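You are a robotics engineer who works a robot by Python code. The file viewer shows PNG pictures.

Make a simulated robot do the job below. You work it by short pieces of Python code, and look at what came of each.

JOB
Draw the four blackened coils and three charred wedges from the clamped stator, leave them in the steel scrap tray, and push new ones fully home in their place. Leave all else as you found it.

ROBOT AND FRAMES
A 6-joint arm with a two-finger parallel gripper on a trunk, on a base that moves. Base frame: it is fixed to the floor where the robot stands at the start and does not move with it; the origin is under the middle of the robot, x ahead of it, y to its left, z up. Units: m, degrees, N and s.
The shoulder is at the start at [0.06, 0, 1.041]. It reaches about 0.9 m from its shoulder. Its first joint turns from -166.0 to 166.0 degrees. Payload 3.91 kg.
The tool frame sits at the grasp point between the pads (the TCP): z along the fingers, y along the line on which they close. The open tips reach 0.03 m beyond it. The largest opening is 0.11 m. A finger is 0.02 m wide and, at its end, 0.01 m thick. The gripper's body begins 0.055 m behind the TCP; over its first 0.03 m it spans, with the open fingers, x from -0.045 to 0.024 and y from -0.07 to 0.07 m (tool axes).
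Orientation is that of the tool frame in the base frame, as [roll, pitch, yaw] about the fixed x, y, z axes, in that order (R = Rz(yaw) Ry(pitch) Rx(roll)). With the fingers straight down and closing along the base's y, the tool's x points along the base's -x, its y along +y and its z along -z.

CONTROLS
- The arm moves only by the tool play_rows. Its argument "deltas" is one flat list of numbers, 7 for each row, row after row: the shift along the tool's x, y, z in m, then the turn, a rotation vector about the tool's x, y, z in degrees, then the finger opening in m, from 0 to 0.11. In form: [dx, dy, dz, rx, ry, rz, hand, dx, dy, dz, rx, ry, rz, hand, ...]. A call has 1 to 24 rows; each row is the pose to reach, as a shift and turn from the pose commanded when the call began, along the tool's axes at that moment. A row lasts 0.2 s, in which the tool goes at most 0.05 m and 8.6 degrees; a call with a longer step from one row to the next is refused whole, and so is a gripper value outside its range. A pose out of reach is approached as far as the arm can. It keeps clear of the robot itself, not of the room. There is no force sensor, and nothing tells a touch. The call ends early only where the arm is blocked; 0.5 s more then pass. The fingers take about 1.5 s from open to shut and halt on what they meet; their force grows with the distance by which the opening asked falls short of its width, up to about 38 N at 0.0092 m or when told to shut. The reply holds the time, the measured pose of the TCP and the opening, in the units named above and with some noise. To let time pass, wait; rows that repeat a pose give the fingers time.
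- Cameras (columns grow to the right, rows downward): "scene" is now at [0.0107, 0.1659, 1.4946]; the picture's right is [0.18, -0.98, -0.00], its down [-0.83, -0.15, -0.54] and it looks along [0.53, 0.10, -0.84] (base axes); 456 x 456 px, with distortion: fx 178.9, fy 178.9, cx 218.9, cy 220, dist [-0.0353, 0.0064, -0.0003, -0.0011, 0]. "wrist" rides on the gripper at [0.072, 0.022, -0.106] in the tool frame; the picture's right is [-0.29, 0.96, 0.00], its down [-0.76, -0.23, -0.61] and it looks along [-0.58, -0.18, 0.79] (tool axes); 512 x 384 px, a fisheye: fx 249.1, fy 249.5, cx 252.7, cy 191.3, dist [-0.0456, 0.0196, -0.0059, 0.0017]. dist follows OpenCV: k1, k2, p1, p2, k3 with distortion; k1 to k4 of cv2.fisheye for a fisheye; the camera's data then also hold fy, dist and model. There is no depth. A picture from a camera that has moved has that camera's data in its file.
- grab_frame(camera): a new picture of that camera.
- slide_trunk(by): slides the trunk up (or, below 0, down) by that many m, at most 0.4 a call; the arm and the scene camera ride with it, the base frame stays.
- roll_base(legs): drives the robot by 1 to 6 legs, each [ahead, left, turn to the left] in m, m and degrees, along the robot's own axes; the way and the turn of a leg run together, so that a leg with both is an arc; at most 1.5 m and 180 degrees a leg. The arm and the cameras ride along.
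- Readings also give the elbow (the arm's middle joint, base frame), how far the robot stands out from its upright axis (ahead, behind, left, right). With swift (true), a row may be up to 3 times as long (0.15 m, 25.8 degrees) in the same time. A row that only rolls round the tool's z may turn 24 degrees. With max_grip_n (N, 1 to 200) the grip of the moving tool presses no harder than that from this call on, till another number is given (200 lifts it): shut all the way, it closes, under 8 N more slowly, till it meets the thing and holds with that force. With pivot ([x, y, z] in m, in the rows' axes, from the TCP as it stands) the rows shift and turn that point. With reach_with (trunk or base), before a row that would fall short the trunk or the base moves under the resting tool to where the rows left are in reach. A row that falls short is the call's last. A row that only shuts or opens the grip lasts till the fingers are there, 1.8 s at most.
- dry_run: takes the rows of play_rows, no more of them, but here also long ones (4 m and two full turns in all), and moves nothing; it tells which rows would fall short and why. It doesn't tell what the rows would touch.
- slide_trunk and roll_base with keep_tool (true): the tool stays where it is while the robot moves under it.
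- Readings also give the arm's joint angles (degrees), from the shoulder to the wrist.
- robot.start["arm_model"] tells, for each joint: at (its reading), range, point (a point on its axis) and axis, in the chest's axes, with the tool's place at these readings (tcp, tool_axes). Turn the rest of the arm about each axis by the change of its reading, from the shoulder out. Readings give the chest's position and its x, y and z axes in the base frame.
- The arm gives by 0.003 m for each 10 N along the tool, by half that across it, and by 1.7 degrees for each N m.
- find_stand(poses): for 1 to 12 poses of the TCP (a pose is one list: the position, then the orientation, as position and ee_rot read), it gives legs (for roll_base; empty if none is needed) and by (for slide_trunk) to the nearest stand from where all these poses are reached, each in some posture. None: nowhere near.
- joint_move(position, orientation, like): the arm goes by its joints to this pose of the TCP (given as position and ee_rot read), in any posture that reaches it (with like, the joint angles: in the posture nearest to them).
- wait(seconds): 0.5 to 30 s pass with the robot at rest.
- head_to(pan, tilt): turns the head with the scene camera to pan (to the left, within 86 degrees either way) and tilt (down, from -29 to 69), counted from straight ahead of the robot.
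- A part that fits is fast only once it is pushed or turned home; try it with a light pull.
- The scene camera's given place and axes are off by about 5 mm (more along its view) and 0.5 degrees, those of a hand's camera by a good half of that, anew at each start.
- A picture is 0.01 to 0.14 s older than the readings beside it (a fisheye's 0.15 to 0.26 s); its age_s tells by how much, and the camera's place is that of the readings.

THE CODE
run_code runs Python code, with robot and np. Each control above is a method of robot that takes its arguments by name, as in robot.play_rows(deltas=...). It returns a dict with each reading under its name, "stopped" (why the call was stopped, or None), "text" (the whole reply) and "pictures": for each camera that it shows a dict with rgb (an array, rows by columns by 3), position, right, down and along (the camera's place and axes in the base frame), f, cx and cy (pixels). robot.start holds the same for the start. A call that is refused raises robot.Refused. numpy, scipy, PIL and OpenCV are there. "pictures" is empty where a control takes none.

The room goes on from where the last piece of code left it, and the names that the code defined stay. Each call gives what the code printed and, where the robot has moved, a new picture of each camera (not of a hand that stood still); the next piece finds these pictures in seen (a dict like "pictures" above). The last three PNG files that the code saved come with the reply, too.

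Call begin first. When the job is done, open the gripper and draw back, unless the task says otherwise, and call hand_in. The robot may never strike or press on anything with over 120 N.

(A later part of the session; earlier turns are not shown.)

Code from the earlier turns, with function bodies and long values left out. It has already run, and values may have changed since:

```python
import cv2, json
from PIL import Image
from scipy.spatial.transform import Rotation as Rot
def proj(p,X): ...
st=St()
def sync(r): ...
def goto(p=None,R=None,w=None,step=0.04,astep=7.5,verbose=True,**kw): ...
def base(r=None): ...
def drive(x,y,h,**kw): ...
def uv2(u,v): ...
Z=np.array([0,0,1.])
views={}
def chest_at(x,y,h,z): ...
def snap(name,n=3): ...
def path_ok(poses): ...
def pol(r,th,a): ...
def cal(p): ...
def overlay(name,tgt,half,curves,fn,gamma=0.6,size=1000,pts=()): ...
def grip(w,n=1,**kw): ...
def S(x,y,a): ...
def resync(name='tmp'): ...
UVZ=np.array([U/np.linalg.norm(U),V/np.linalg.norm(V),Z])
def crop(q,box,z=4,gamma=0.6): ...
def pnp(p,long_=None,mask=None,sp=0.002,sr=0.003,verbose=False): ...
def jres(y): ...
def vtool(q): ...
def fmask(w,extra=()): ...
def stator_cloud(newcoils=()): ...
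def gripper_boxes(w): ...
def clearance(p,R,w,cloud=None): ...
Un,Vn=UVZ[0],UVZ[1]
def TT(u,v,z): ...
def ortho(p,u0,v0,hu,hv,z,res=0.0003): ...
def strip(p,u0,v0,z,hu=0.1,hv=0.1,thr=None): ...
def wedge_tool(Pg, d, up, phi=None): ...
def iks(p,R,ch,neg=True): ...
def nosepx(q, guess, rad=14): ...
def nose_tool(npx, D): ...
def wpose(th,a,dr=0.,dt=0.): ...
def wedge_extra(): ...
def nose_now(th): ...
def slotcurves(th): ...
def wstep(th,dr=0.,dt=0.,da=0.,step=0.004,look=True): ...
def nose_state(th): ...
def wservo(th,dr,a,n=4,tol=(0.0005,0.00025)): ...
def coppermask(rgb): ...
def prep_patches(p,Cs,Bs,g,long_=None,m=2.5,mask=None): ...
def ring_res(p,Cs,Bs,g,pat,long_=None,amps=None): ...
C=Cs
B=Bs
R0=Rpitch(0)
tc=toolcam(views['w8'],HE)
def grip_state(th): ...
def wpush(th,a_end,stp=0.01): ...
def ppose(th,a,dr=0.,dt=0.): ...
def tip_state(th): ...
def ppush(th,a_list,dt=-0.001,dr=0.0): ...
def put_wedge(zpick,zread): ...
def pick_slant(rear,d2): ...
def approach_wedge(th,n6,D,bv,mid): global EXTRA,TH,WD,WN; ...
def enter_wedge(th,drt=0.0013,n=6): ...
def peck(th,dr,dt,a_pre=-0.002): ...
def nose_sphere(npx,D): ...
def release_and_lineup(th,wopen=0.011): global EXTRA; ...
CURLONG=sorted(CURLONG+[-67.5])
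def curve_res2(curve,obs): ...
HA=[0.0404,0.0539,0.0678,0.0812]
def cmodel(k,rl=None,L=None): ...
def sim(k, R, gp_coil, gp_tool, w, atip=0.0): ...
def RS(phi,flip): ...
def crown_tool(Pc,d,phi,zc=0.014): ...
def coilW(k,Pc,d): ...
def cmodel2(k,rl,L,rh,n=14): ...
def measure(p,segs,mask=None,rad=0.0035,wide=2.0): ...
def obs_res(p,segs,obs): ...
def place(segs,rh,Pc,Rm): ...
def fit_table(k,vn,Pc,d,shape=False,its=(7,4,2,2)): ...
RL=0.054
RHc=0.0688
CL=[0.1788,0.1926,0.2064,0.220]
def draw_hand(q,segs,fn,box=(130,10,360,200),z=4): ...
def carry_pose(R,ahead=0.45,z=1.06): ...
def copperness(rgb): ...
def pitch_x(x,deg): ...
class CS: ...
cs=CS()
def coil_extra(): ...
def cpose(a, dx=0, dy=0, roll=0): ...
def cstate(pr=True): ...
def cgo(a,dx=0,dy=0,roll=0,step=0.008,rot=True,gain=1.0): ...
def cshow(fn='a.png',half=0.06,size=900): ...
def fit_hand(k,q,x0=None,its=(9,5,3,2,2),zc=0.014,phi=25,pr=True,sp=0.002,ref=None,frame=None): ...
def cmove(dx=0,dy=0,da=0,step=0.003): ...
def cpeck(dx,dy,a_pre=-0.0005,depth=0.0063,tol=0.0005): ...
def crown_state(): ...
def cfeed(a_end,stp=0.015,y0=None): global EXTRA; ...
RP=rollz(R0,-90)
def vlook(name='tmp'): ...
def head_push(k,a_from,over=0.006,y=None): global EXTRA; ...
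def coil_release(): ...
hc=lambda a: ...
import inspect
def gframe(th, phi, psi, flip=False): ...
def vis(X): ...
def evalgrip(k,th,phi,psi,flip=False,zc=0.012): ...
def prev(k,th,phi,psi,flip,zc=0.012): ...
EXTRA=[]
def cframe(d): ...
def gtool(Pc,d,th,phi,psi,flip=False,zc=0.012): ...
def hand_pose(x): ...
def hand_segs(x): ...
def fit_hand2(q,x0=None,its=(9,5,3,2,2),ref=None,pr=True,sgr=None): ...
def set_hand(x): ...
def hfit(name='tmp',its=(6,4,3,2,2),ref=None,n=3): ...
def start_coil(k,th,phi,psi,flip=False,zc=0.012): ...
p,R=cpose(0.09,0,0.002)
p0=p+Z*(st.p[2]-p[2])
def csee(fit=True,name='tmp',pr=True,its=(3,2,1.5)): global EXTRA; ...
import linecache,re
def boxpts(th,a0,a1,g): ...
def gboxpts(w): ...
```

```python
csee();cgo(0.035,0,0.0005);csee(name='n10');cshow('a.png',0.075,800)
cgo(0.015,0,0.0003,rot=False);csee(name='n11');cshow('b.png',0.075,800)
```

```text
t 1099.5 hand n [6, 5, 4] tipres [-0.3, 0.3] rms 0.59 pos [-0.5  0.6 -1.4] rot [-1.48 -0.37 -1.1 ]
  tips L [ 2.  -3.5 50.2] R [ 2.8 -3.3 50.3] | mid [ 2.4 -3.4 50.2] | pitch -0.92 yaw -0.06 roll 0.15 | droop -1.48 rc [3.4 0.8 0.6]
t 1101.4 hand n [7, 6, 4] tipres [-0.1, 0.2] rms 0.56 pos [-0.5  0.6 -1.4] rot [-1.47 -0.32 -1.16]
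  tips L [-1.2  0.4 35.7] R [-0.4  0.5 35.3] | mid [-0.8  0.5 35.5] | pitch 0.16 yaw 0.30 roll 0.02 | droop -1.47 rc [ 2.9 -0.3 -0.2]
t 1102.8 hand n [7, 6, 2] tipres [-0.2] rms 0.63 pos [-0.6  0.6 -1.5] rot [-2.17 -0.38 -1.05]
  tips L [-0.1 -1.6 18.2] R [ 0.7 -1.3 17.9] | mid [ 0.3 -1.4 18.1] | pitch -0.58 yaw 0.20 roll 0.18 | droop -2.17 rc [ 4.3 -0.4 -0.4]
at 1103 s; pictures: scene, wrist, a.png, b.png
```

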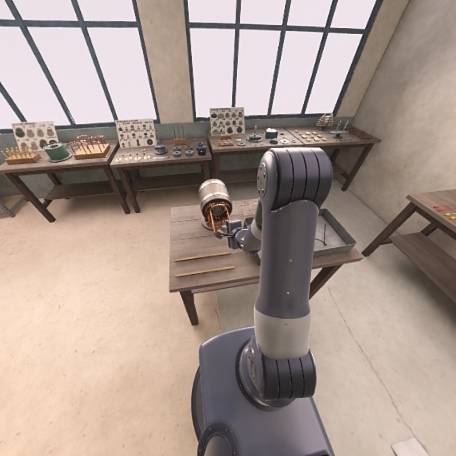

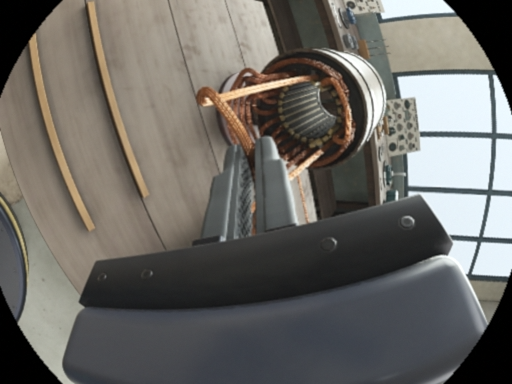

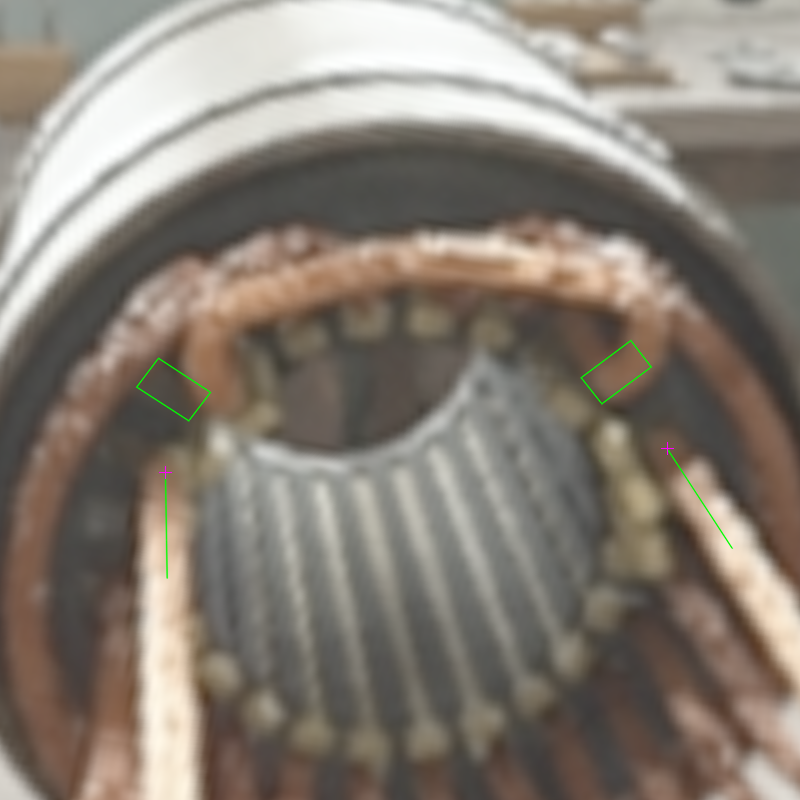

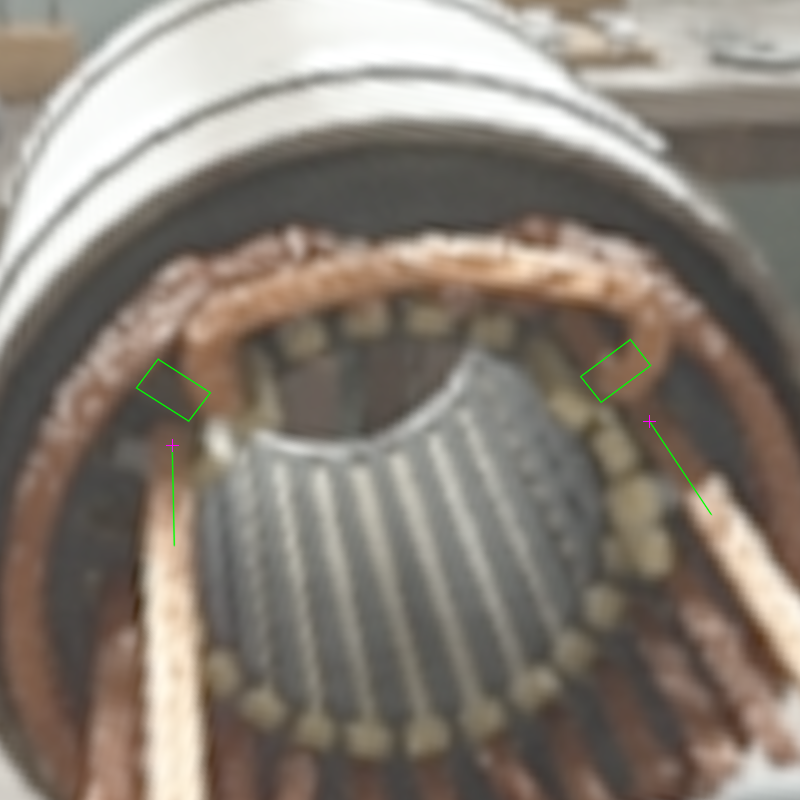

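```python
def tipcrops(names,xs=None,z=12,hw=22,fn='a.png',gam=0.5):
    rows=[]
    for si in(0,1):
        c=np.round(proj(tc,cs.segs[si][0])).astype(int);box=(c[0]-hw,c[1]-hw,c[0]+hw//2,c[1]+hw);r1=[]
        for j,n in enumerate(names):
            im=crop(views[n],box,z,gam).astype(np.float32);g=im.mean(2,keepdims=True);im=np.clip(g+(im-g)*2.2,0,255).astype(np.uint8)
            X=(cs.segs if xs is None else hand_segs(xs[j]))[si]
            for P in X[:5]: cv2.drawMarker(im,tuple(int(round(v)) for v in (proj(tc,P)-box[:2]+.5)*z-.5),(0,255,0),cv2.MARKER_CROSS,8,1)
            r1.append(im)
        rows.append(np.hstack(r1))
    Image.fromarray(np.vstack(rows)).save(fn)
x10=cs.x.copy();x10[3]=np.radians(-1.47)
tipcrops(['n6','n9','n10','n11'],[cs.ref,x10,x10,x10])
```

```text
at 1103 s; pictures: a.png
```

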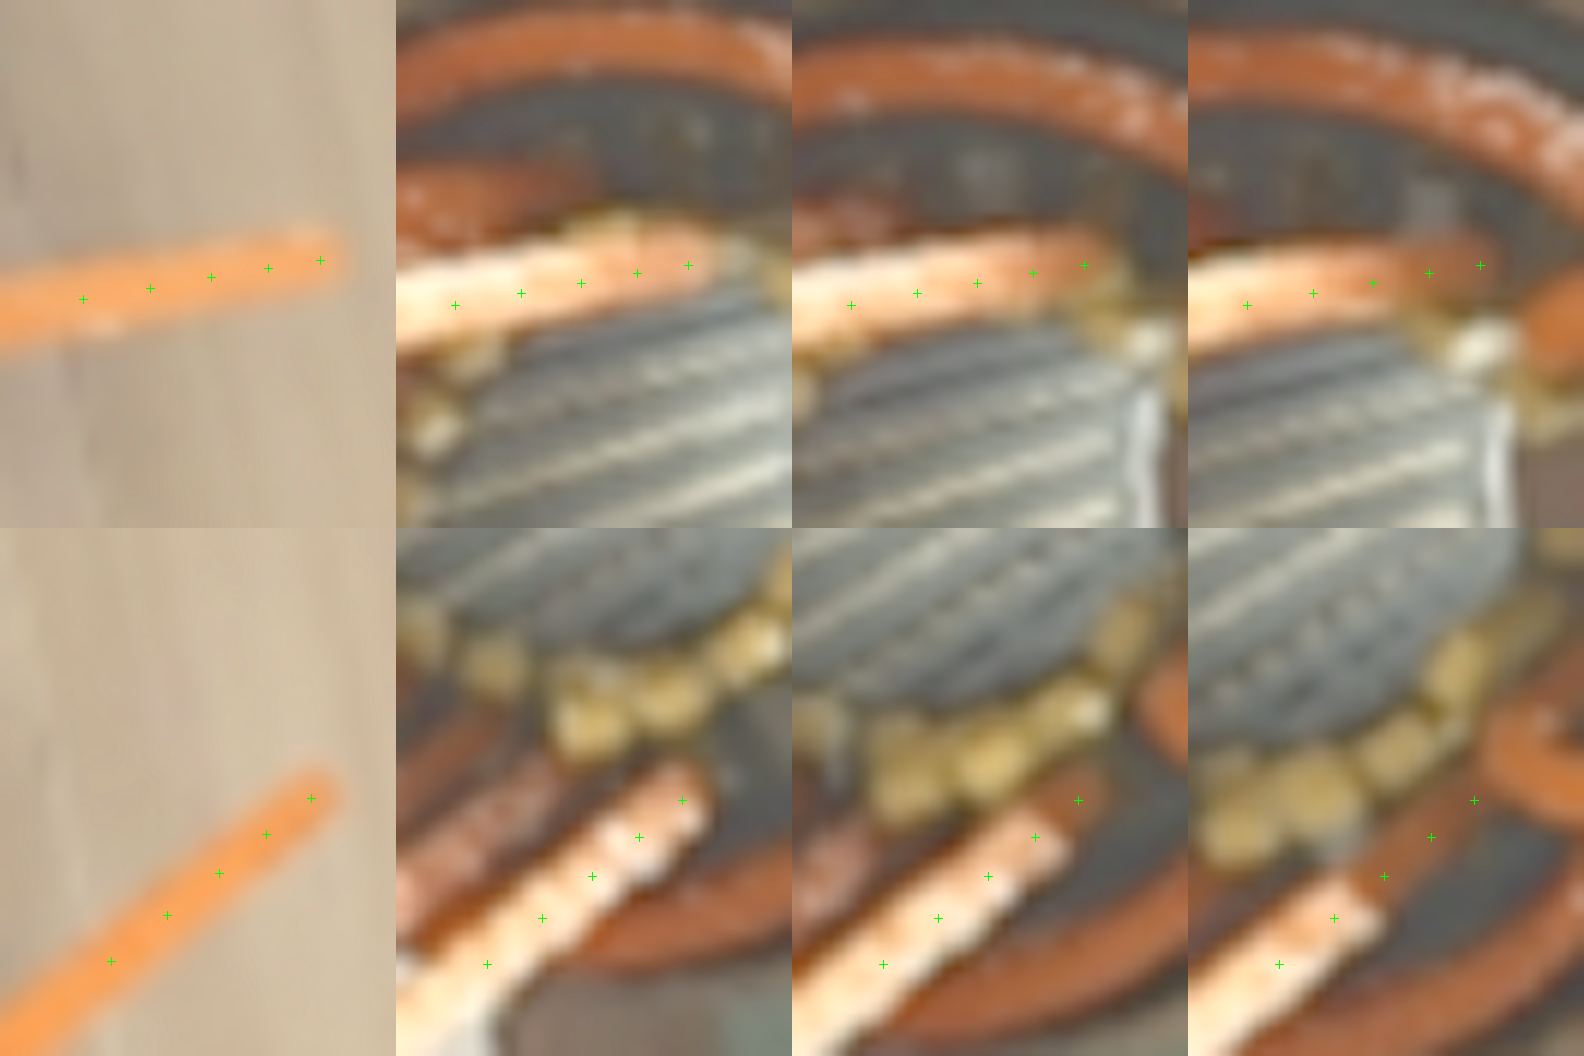

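```python
x=cs.x.copy();x[3]=np.radians(-1.68);x[4]=np.radians(-0.38);x[5]=np.radians(-1.1);set_hand(x);cstate()
cgo(0.008,0,0.0003,rot=False);csee(False,'n12')
ok=cpeck(0,0.0003,0.001);print(ok)
views['n13']=views['tmp'];tipcrops(['n11','n12','n13']);cshow('b.png',0.075,800)
```

```text
tips L [-0.2  0.1 17.9] R [ 0.6  0.3 17.6] | mid [ 0.2  0.2 17.8] | pitch -0.09 yaw 0.21 roll 0.13 | droop -1.68 rc [ 4.3 -0.4 -0.4]
  tips L [-0.5 -0.   8. ] R [ 0.3 -0.   7.4] | mid [-0.1 -0.   7.7] | pitch -0.05 yaw 0.39 roll 0.01 | droop -1.68 rc [ 4.4 -0.4 -1. ]
  tips L [-1.1  0.6  2.5] R [-0.3  0.7  2.1] | mid [-0.7  0.7  2.3] | pitch 0.03 yaw 0.30 roll 0.09 | droop -1.68 rc [ 2.9  0.7 -1.2]
  tips L [-0.6  0.2  1. ] R [0.2 0.2 0.6] | mid [-0.2  0.2  0.8] | pitch 0.08 yaw 0.29 roll 0.03 | droop -1.68 rc [2.1 0.6 0. ]
  tips L [-0.5 -0.1 -6. ] R [ 0.3  0.  -6.5] | mid [-0.1 -0.  -6.2] | pitch 0.05 yaw 0.31 roll 0.06 | droop -1.68 rc [ 3.7 -0.4  0.3]
  tips L [-0.6  0.1 -8.8] R [ 0.2  0.2 -9.2] | mid [-0.2  0.2 -9. ] | pitch 0.14 yaw 0.28 roll 0.07 | droop -1.68 rc [3.6 0.4 0. ]
True
at 1109 s; pictures: scene, wrist, a.png, b.png
```

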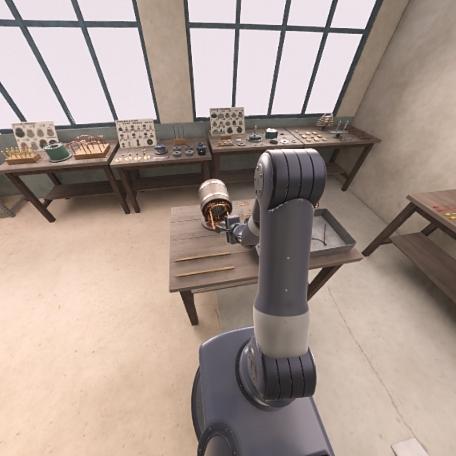

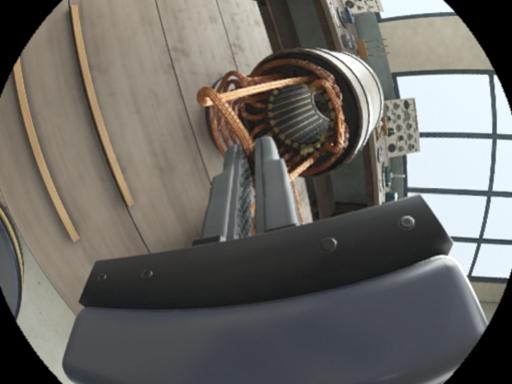

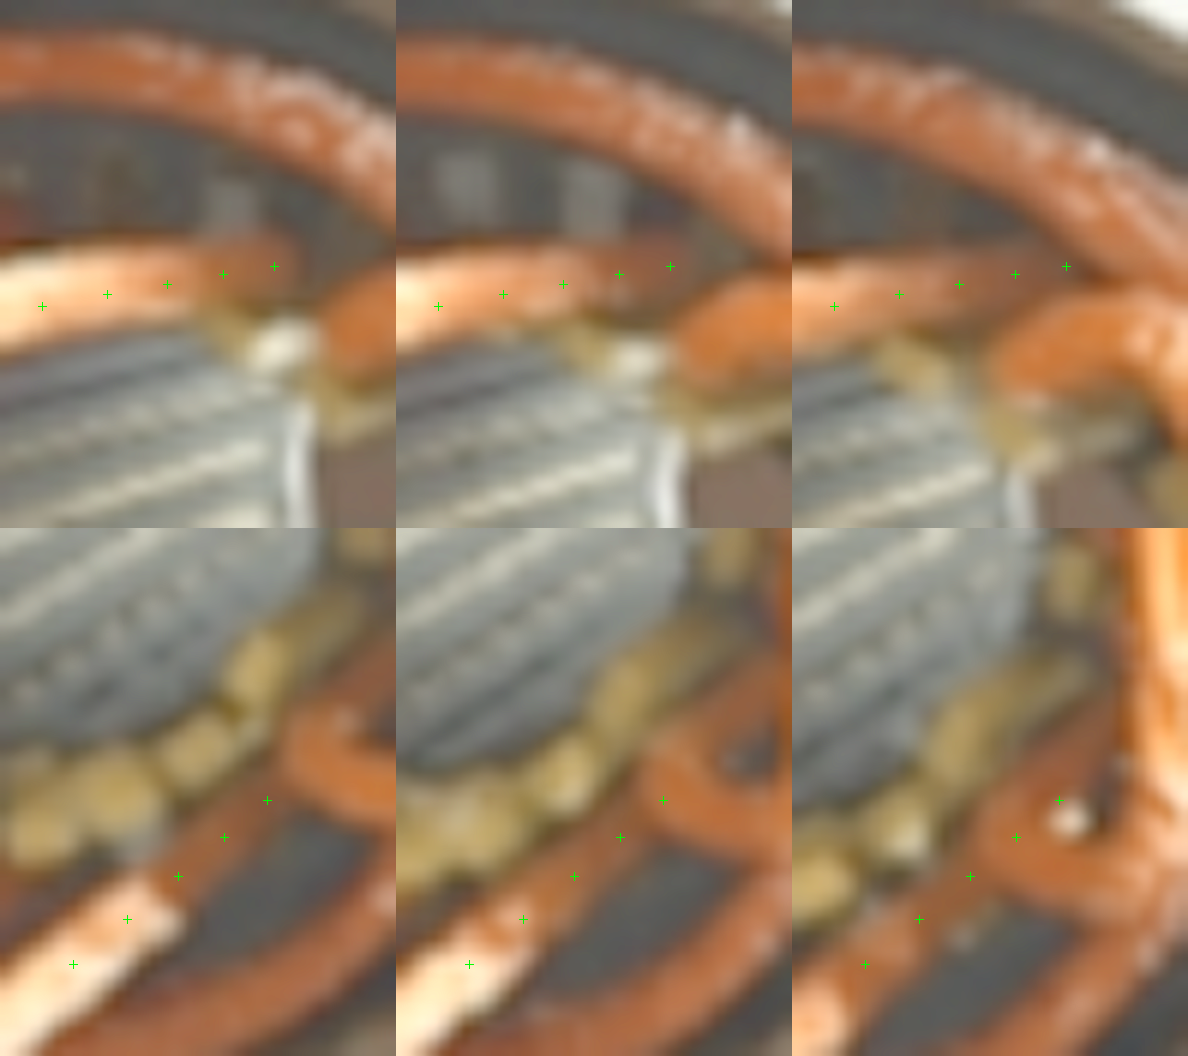

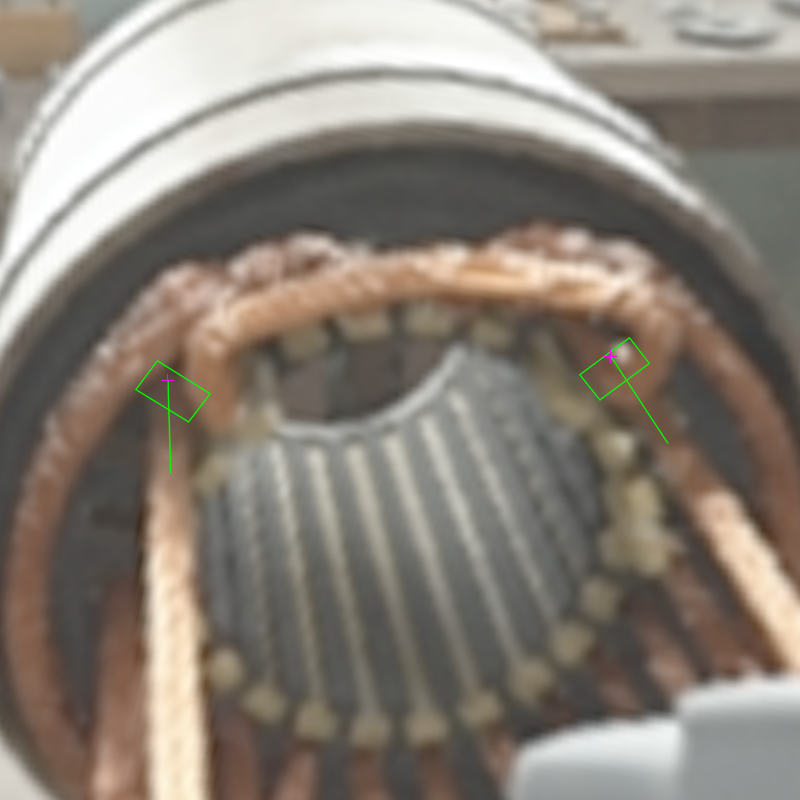

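```python
ok=cfeed(HA[1]+0.023,y0=RHc+0.0003);print(ok,st.last['joint angles'])
```

```text
crown [  0.4  69.9 166.4] lag -0.8 rc [ 2.9  1.2 -1.8] 0.0058
crown [ -0.8  68.8 152.1] lag 0.8 rc [ 1.4  0.1 -0.2] 0.0058
crown [ -0.4  70.  142. ] lag 4.9 rc [ 2.5 -0.1  3.1] 0.0058
crown [  0.2  69.6 123.7] lag -3.3 rc [0.9 2.5 1.7] 0.0058
crown [ -0.2  71.6 111.5] lag 2.8 rc [2.2 3.2 2.2] 0.0058
crown [ 0.  70.5 96.2] lag -0.3 rc [2.4 4.7 3.6] 0.0058
crown [ 0.  70.5 77.5] lag -3.6 rc [2.8 4.5 0.5] 0.0058
True [5.2, 48.0, 0.0, 91.2, -53.0, -24.4, 136.9]
at 1120 s; pictures: scene, wrist
```

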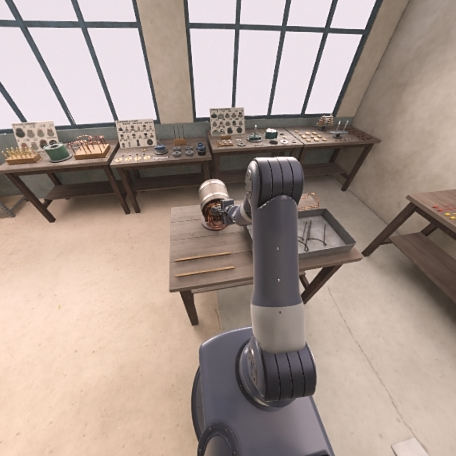

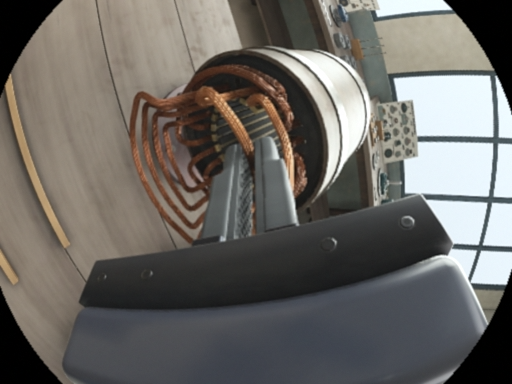

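```python
cmove(dy=0.002)
coil_release()
print(np.round(B.T@RP,2))
head_push(1,0.081,over=0.004,y=0.0695)
```

```text
width 0.0181
[[-0. -1. -0.]
 [-1.  0.  0.]
 [-0.  0. -1.]]
  vs err [-0.31 -0.09 -0.98] [ 0.22 -0.36  0.37]
  vs err [ 0.59  0.12 -0.02] [-0.18  0.19 -0.34]
cmd a 73.0 tip [-0.6 70.6 72.5] lag -0.5 rc [ 2.9  1.6 -1.4]
cmd a 61.0 tip [ 0.1 68.9 61.2] lag 0.2 rc [ 3.5 -0.  -0.6]
cmd a 58.9 tip [ 0.  69.  59.1] lag 0.2 rc [ 3.7  0.  -1. ]
cmd a 55.9 tip [-0.7 69.4 59.1] lag 3.2 rc [3.  0.3 2. ]
cmd a 53.4 tip [-0.7 69.4 59.1] lag 5.7 rc [2.6 0.1 4.5]
cmd a 52.9 tip [-0.6 69.5 59.1] lag 6.2 rc [2.4 0.1 5. ]
at 1140 s; pictures: scene, wrist
```

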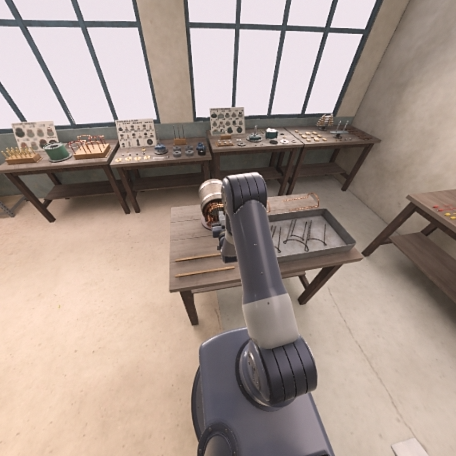

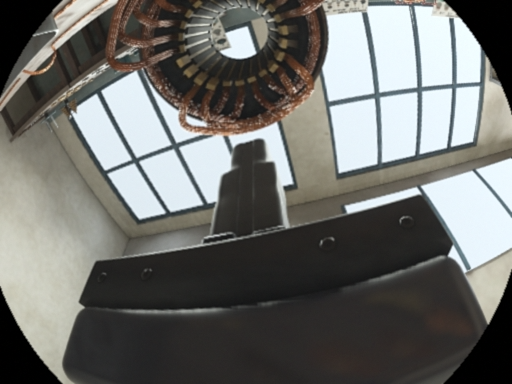

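```python
goto(S(0,0.07,0.17),RP,step=0.02,verbose=False)
goto(S(0,0.07,0.17),R0,w=0.11,verbose=False);v=vlook('n14')
overlay(v,S(0,0.02,0.03),0.11,[(cmodel(k)[18:-18]+[0,0,HA[k]])@B.T+C for k in(0,1)],'a.png',size=900)
p=carry_pose(R0,0.46,1.24);print(path_ok([(p,R0)]))
goto(p,R0,w=0.05)
drive(*uv2(1.44,-0.6),165)
drive(*uv2(0.7,-0.6),165)
b=base();r=robot.roll_base(legs=[[0,0,90.],[0,0,float(90+165-b[2])]]);sync(r);print(base())
drive(*uv2(0.0,-0.6),-15)
print(UVZ@np.r_[base()[:2],0])
```

```text
[  1.6   3.    0.  135.1  -1.5 -49.   91.7]
min |j5| 49.0
True
t=1147.0 pos=[1.0127 0.0032 1.237 ] rot=[  89.3    0.  -105.4] w=0.0502 j=[2.1, 4.1, 0.0, 134.6, -2.2, -49.4, 92.0] stop=None err [-3.2  1.5 -3. ]
t=1151.4 pos=[ 0.7919 -0.8184  1.2359] rot=[  89.2    0.  -105.7] w=0.0502 j=[-0.8, 4.1, 0.0, 134.6, 1.7, -49.5, 88.9] stop=None [  1.2352  -0.9412 164.8   ]
t=1155.5 pos=[ 0.0651 -0.6243  1.2356] rot=[  89.2    0.  -105.9] w=0.0502 j=[-0.9, 4.1, 0.0, 134.6, 1.7, -49.5, 88.9] stop=None [  0.5091  -0.7474 164.3   ]
[  0.5105  -0.7481 -16.2   ]
t=1167.5 pos=[ 0.292  -0.6982  1.2351] rot=[89.2  0.  74. ] w=0.0502 j=[-0.9, 4.1, 0.0, 134.6, 1.7, -49.5, 88.9] stop=None [ -0.1495  -0.5786 -15.7   ]
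[ 0.0024 -0.5976  0.    ]
at 1168 s; pictures: scene, wrist, a.png
```

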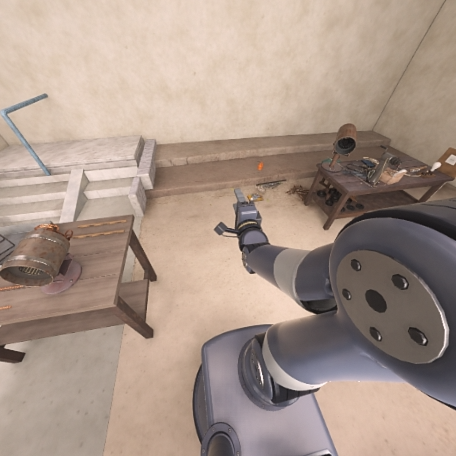

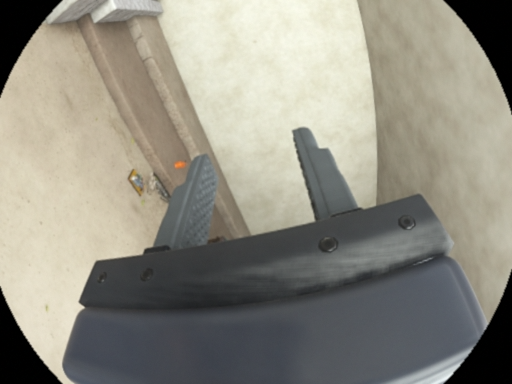

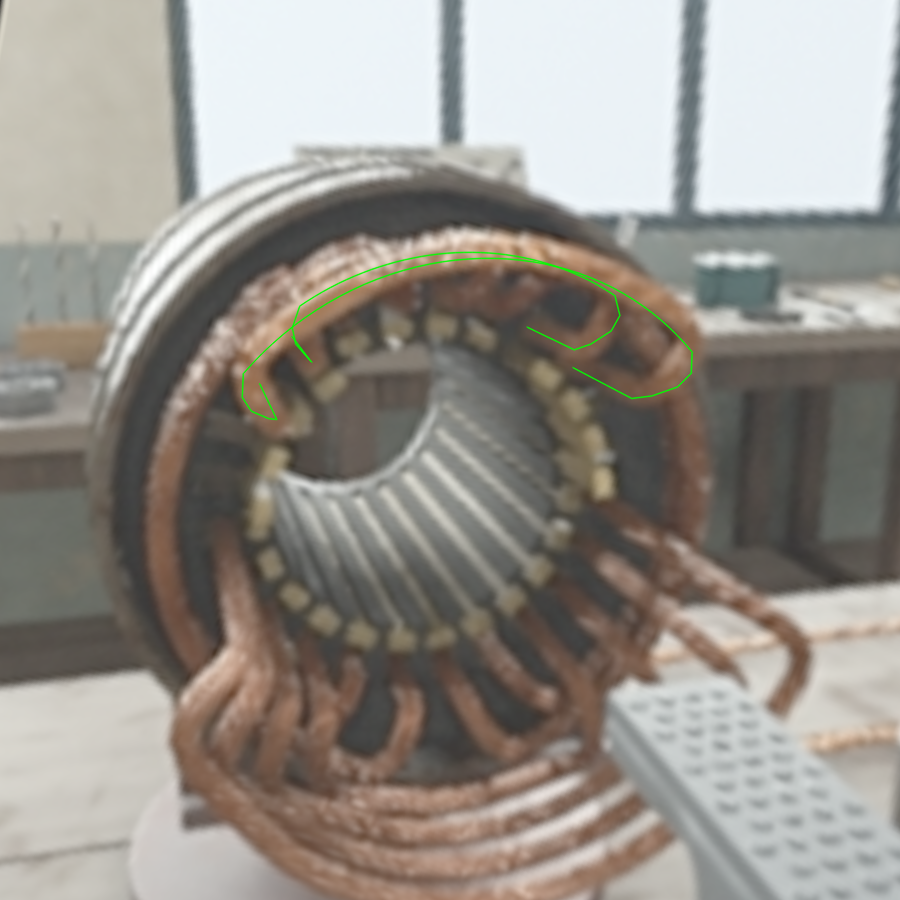

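```python
drive(*uv2(0.0,0.0),-15)
drive(*uv2(0.0,0.70),-15);resync()
print(UVZ@np.r_[base()[:2],0],UVZ@st.p)
def selfclear(k,th,phi,psi,flip,zc,w=0.016):
    R=gframe(th,phi,psi,flip);p=pol(RHc,th,0)-R@np.array([0,0.0005,zc]);M=cmodel(k)
    M=np.concatenate([np.linspace(a,b_,6) for a,b_ in zip(M[:-1],M[1:])]);M=M[np.linalg.norm(M-pol(RHc,th,0),axis=1)>0.0165]
    L_=(M-p)@R;out=[]
    for b in gripper_boxes(w):
        lo=np.array([x[0] for x in b]);hi=np.array([x[1] for x in b]);out.append(np.linalg.norm(np.maximum(np.maximum(lo-L_,L_-hi),0),axis=1).min()-0.0035)
    return np.round(np.array(out)*1e3,1)
for th in(44,47,50):
    for phi,psi in((65,10),(70,10),(65,5)):
        e=evalgrip(2,th,phi,psi,True,0.014);print(th,phi,psi,selfclear(2,th,phi,psi,True,0.014),round(e['body']*1e3),round(e['fing']*1e3),e['tv'].round(),np.round(e['cam']*1e3))
Pc=TT(0.528,0.618,0.7852+RHc-RL*np.cos(np.radians(67.5)));d=-Vn
pg,Rg=gtool(Pc,d,47,67,10,True,0.014)
for u,v,h,z in((0,0.7,-15,1.04),(0,0.7,-15,1.135),(0,0.9,-45,1.1),(-0.08,0.8,-15,1.1)):
    ch=chest_at(*uv2(u,v),h,z);print(u,v,h,z,iks(pg,Rg,ch),iks(pg,Rg,ch,False))
start_coil(2,47,67,10,True,0.014)
for u,v,z in((1.44,0.26,1.135),(1.44,0.45,1.135),(1.35,0.45,1.135)):
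    ch=chest_at(*uv2(u,v),165,z)
    print(u,v,z,[(iks(*cpose(a),ch),iks(*cpose(a),ch,False)) for a in(0.05,-0.115)])
cl=stator_cloud((0,1))
for a in(0.05,0,-0.08,-0.105,-0.115,-0.12): print(a+CL[2],clearance(*cpose(a),0.016,cl))
```

```text
t=1171.2 pos=[ 0.4468 -0.1084  1.2356] rot=[89.2  0.  74.1] w=0.0502 j=[-0.9, 4.1, 0.0, 134.6, 1.7, -49.5, 88.9] stop=None [  0.0019   0.015  -15.4   ]
t=1175.2 pos=[0.6198 0.5551 1.2391] rot=[89.2  0.  75.1] w=0.0502 j=[-0.9, 4.1, 0.0, 134.5, 1.7, -49.5, 88.9] stop=None [  0.1729   0.6725 -14.7   ]
[-0.0036  0.6944  0.    ] [0.4609 0.6936 1.2405]
44 65 10 [ 64.5  94.5 109.    7.8   9.    5.6   7.2] 39 12 [35. 93.] [158.  94.  74.]
44 70 10 [ 64.5  94.5 109.1   7.6   9.    5.7   7.3] 45 13 [43. 87.] [162.  99.  64.]
44 65 5 [ 65.9  95.9 107.6   8.    9.7   5.8   7.9] 27 12 [42. 95.] [163.  84.  72.]
47 65 10 [ 64.4  94.4 109.1   7.8   9.    5.6   7.1] 30 10 [35. 90.] [163.  86.  74.]
47 70 10 [ 64.5  94.5 109.1   7.7   8.9   5.8   7.2] 36 11 [42. 85.] [167.  90.  64.]
47 65 5 [ 65.9  95.9 107.6   7.9   9.6   5.9   7.8] 18 10 [42. 96.] [167.  75.  72.]
50 65 10 [ 64.5  94.5 110.2   7.6   9.3   4.8   7.4] 21 7 [34. 88.] [167.  77.  74.]
50 70 10 [ 64.6  94.6 110.3   7.    9.2   5.    7.6] 27 8 [43. 83.] [172.  81.  64.]
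50 65 5 [ 66.   96.  108.7   7.8  10.    5.1   8.2] 9 7 [42. 94.] [171.  66.  72.]
0 0.7 -15 1.04 {(0, 47, 118, 48, -31, -38)} {(0, 47, 118, -131, 31, 141)}
0 0.7 -15 1.135 {(0, 65, 112, 36, -40, -24)} {(0, 65, 112, -143, 40, 155)}
0 0.9 -45 1.1 {(-1, 60, 106, 9, -28, -26)} set()
-0.08 0.8 -15 1.1 {(14, 61, 98, 35, -24, -40)} {(14, 61, 98, -144, 24, 139)}
1.44 0.26 1.135 [({(22, 38, 104, -115, -46, 29)}, {(22, 38, 104, 64, 46, -150)}), ({(15, 54, 69, -127, -52, 53)}, {(15, 54, 69, 53, 52, -126)})]
1.44 0.45 1.135 [({(-7, 36, 109, -94, -29, 33)}, {(-7, 36, 109, 85, 29, -147)}), ({(-4, 52, 74, -122, -37, 64)}, {(-5, 52, 74, 57, 36, -115)})]
1.35 0.45 1.135 [({(-9, 28, 125, -76, -28, 14)}, {(-9, 28, 125, 103, 28, -165)}), ({(-5, 42, 94, -108, -31, 48)}, {(-5, 42, 94, 71, 31, -131)})]
0.2564 [183 210 248 158 162 181 189]
0.2064 [142 171 207 111 117 133 142]
0.1264 [ 93 123 150  47  49  61  73]
0.1014 [ 84 114 134  22  26  45  53]
0.0914 [ 80 110 128  12  18  39  43]
0.0864 [ 78 108 125   7  15  34  38]
at 1176 s; pictures: scene, wrist
```

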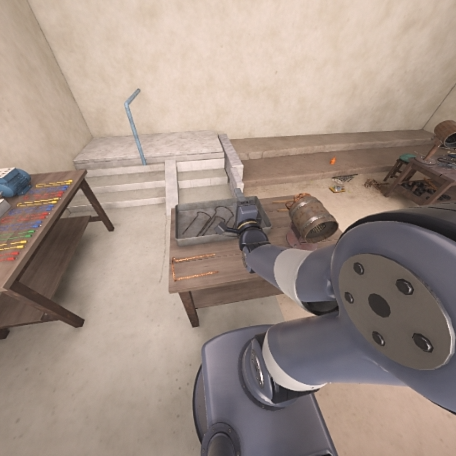

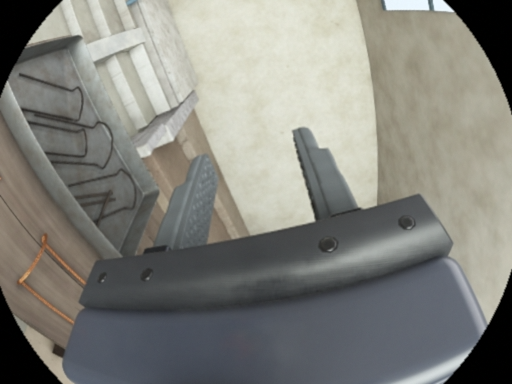

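```python
GP=(48,67,10,True,0.014)
pg,Rg=gtool(Pc,d,*GP)
pa=TT(0.44,0.69,0.98);p0=pg-Rg[:,2]*0.06+Z*0.11;p1=pg-Rg[:,2]*0.07+Z*0.02
assert path_ok([(pa,st.R),(p0,Rg),(p1,Rg),(pg,Rg)])
goto(pa,verbose=False);goto(p0,Rg,w=0.06);snap('o0')
goto(p1,Rg,w=0.06,step=0.025);snap('o1')
def showfit(ps,segs,fn='a.png',box=(30,20,430,260),z=2):
    ims=[]
    for p in ps:
        im=crop(p,box,z,0.8)
        for X in segs: cv2.polylines(im,[np.round(((proj(p,X)-box[:2]+.5)*z-.5)*16).astype(np.int32)],False,(0,255,0),1,cv2.LINE_AA,4)
        ims.append(im)
    Image.fromarray(np.hstack(ims) if len(ims)<3 else np.vstack(ims)).save(fn)
showfit([cal(views[n]) for n in('o0','o1')],place(cmodel2(2,RL,CL[2],RHc),RHc,Pc,cframe(d)))
```

```text
[   0.4   74.3    0.   130.    -0.1 -115.    90. ]
[ -7.1  36.2   0.  126.1  60.4 -31.3 -45.7]
[ -8.1  54.4   0.  123.7  44.3 -41.3 -24.6]
[ -1.8  68.    0.  112.   36.6 -42.7 -22.6]
min |j5| 30.4
t=1181.1 pos=[0.5845 0.5145 0.9755] rot=[-160.3   38.7  160.2] w=0.0603 j=[-7.3, 36.1, 0.0, 126.4, 60.5, -31.5, -45.4] stop=None err [-0.8  0.3  0.4]
t=1183.4 pos=[0.5807 0.5206 0.8921] rot=[-160.6   38.9  160.2] w=0.0603 j=[-8.8, 54.3, 0.0, 124.0, 44.9, -41.5, -24.4] stop=None err [-0.2  1.3 -0.4]
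at 1184 s; pictures: scene, wrist, a.png
```

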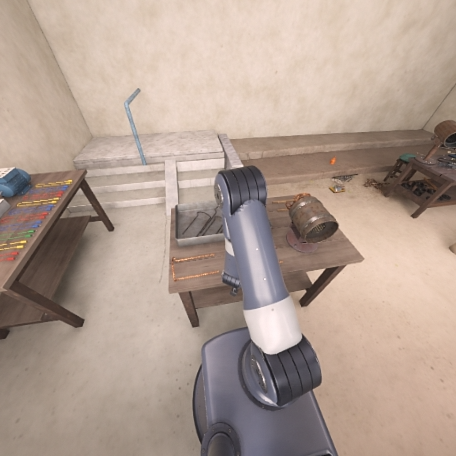

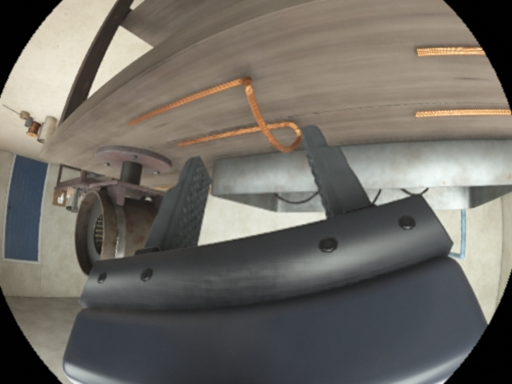

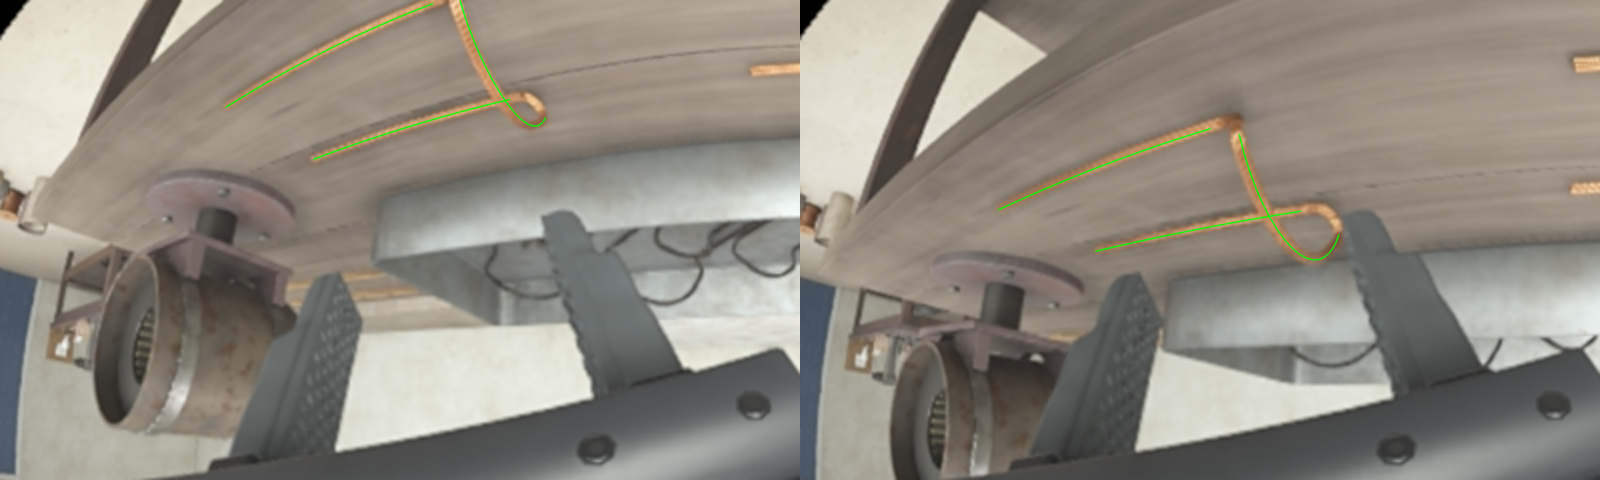

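```python
goto(p1-Vn*0.11+Z*0.02,Rg,step=0.025,verbose=False);snap('o2')
goto(p1,Rg,w=0.022,step=0.025,verbose=False)
Pc,d,ps,segs=fit_table(2,['o0','o1','o2'],Pc,d,shape=True,its=(6,4,2,2));print(UVZ@d)
pg,Rg=gtool(Pc,d,*GP)
goto(pg-Rg[:,2]*0.03,Rg,step=0.015);snap('o3')
Pc,d,ps,segs=fit_table(2,['o0','o1','o2','o3'],Pc,d,shape=True,its=(4,2,2));print(UVZ@d)
showfit(ps[2:],segs)
pg,Rg=gtool(Pc,d,*GP);vp,vR=vtool(ps[-1]);print('target in tool',(pg-vp)@vR*1e3,'cmd-vis',(st.p-vp)*1e3, np.round(Rot.from_matrix(st.R@vR.T).as_rotvec(degrees=True),2))
```

```text
n [44, 43, 46] rms 0.43 shape [ 0.0122 -2.1645  0.0676] crown [0.5269 0.6168 0.8322] legz 0.784
widths [[7.8, 6.8, 6.2], [7.2, 6.2, 6.1], [7.2, 6.3, 6.3]]
[ 0.0035 -1.      0.    ]
t=1189.5 pos=[0.5968 0.4997 0.841 ] rot=[-160.4   38.8  160.6] w=0.0224 j=[-4.6, 64.5, 0.0, 117.1, 38.0, -43.9, -21.2] stop=None err [-0.2  2.  -1. ]
n [44, 43, 46, 24] rms 0.41 shape [-0.1607 -3.0818 -0.2051] crown [0.526  0.6169 0.833 ] legz 0.785
widths [[7.7, 6.7, 6.2], [7.2, 6.2, 6.1], [7.2, 6.3, 6.3], [6.7, 6.0, 5.8]]
[ 0.0035 -1.      0.    ]
target in tool [-2.2778 -1.9295 27.8729] cmd-vis [ 0.4981 -1.4181  2.7372] [ 0.04 -0.1  -0.05]
at 1190 s; pictures: scene, wrist, a.png
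```

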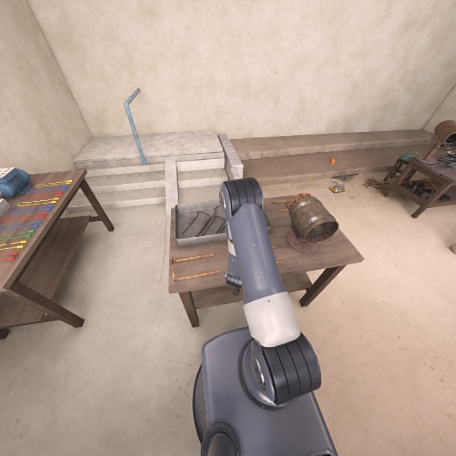

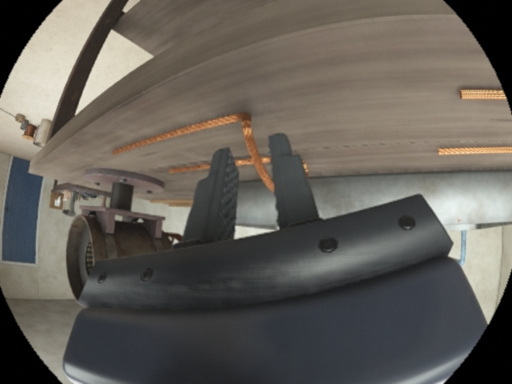

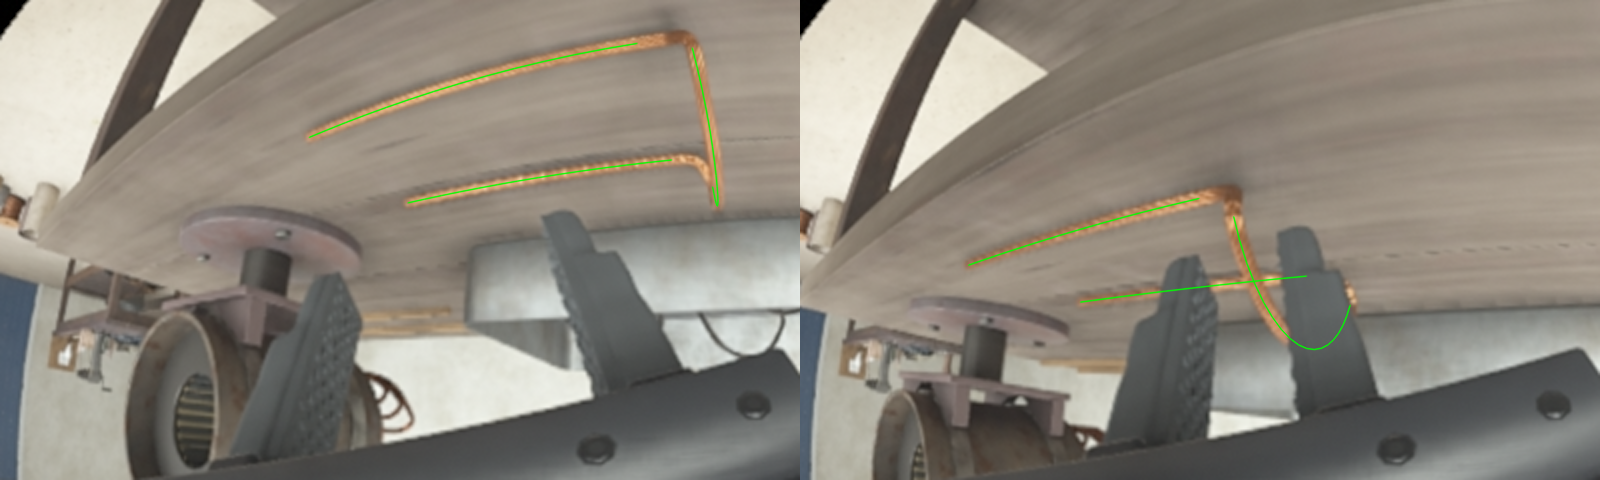

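```python
start_coil(2,*GP);cs.L=CL[2]-0.0027
off=st.p-vp
goto(pg+off,Rg,w=0.02,step=0.008);q=hfit('o4')
dl=st.R@np.array([0,cs.x[1],0]);print(dl*1e3)
grip(0.0,2);q=hfit('o5')
goto(st.p+Z*0.02,step=0.005);q=hfit('o6')
robot.wait(seconds=5);q=hfit('o7')
draw_hand(q,cs.segs,'a.png',box=(80,80,350,230),z=5)
```

```text
t=1191.3 pos=[0.6095 0.4828 0.82  ] rot=[-160.3   38.5  160.8] w=0.0203 j=[-1.7, 67.9, 0.0, 112.8, 35.8, -43.2, -22.2] stop=None err [-0.6  1.6 -3.4]
t 1191.8 hand n [6, 14, 2] tipres [0.1, -0.1] rms 0.19 pos [-2.4  0.5  1.7] rot [ 0.18 -0.19 -0.44]
[ 0.2361  0.3775 -0.1206]
width 0.0052
t 1193.2 hand n [6, 14, 1] tipres [0.2, -0.1] rms 0.17 pos [-0.7  0.2 -0.3] rot [ 0.29  0.72 -0.2 ]
t=1194.3 pos=[0.6087 0.4845 0.8414] rot=[-160.6   38.4  160.7] w=0.0053 j=[-1.8, 64.1, 0.0, 114.6, 37.2, -41.4, -24.0] stop=None err [-1.4  3.3 -2. ]
t 1194.8 hand n [7, 14, 0] tipres [0.1, -0.1] rms 0.21 pos [-1.3 -0.   0.9] rot [ 5.25 -0.44  1.11]
t 1200.3 hand n [7, 14, 0] tipres [0.1, -0.1] rms 0.24 pos [-1.5 -0.   1.5] rot [ 5.66 -0.44  1.21]
at 1200 s; pictures: scene, wrist, a.png
```

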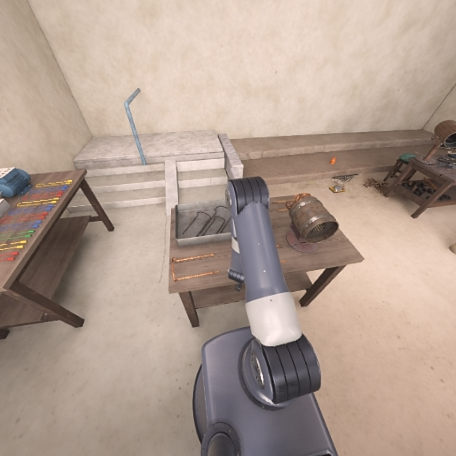

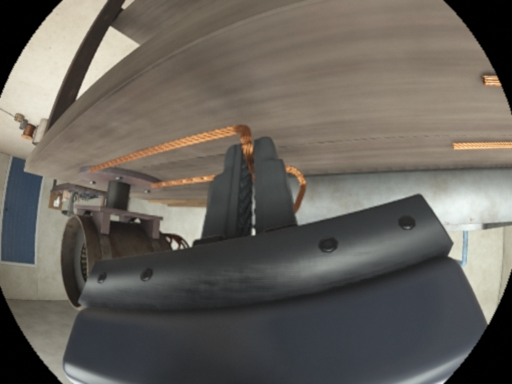

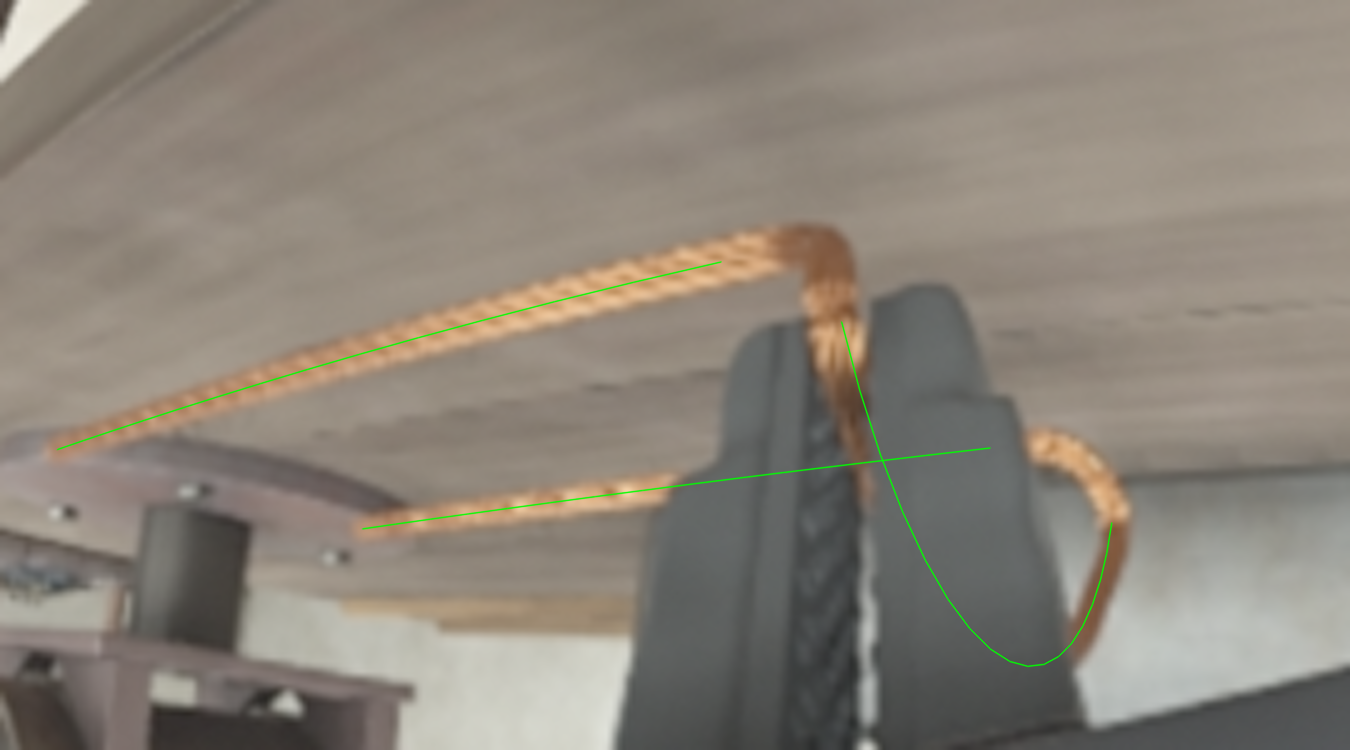

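```python
goto(st.p+Z*0.04,step=0.01);q=hfit('o8')
for i in range(3):
    robot.wait(seconds=8);q=hfit('o9')
draw_hand(q,cs.segs,'a.png',box=(60,80,350,230),z=5)
```

```text
t=1201.7 pos=[0.6075 0.484  0.8806] rot=[-160.5   38.6  160.5] w=0.0053 j=[-1.8, 56.3, 0.0, 117.6, 40.8, -37.7, -28.7] stop=None err [-2.6  2.8 -2.8]
t 1202.2 hand n [7, 14, 0] tipres [0.0, -0.0] rms 0.4 pos [-1.5  0.1  1.6] rot [ 5.82 -0.41  1.37]
t 1210.7 hand n [7, 14, 0] tipres [0.0, -0.0] rms 0.45 pos [-1.6  0.1  1.9] rot [ 6.16 -0.45  1.4 ]
t 1219.2 hand n [7, 14, 0] tipres [0.0, -0.1] rms 0.45 pos [-1.7  0.1  2.3] rot [ 6.56 -0.53  1.45]
t 1227.8 hand n [8, 14, 0] tipres [0.0, -0.1] rms 0.47 pos [-1.7  0.1  2.4] rot [ 6.87 -0.6   1.43]
at 1228 s; pictures: scene, wrist, a.png
```

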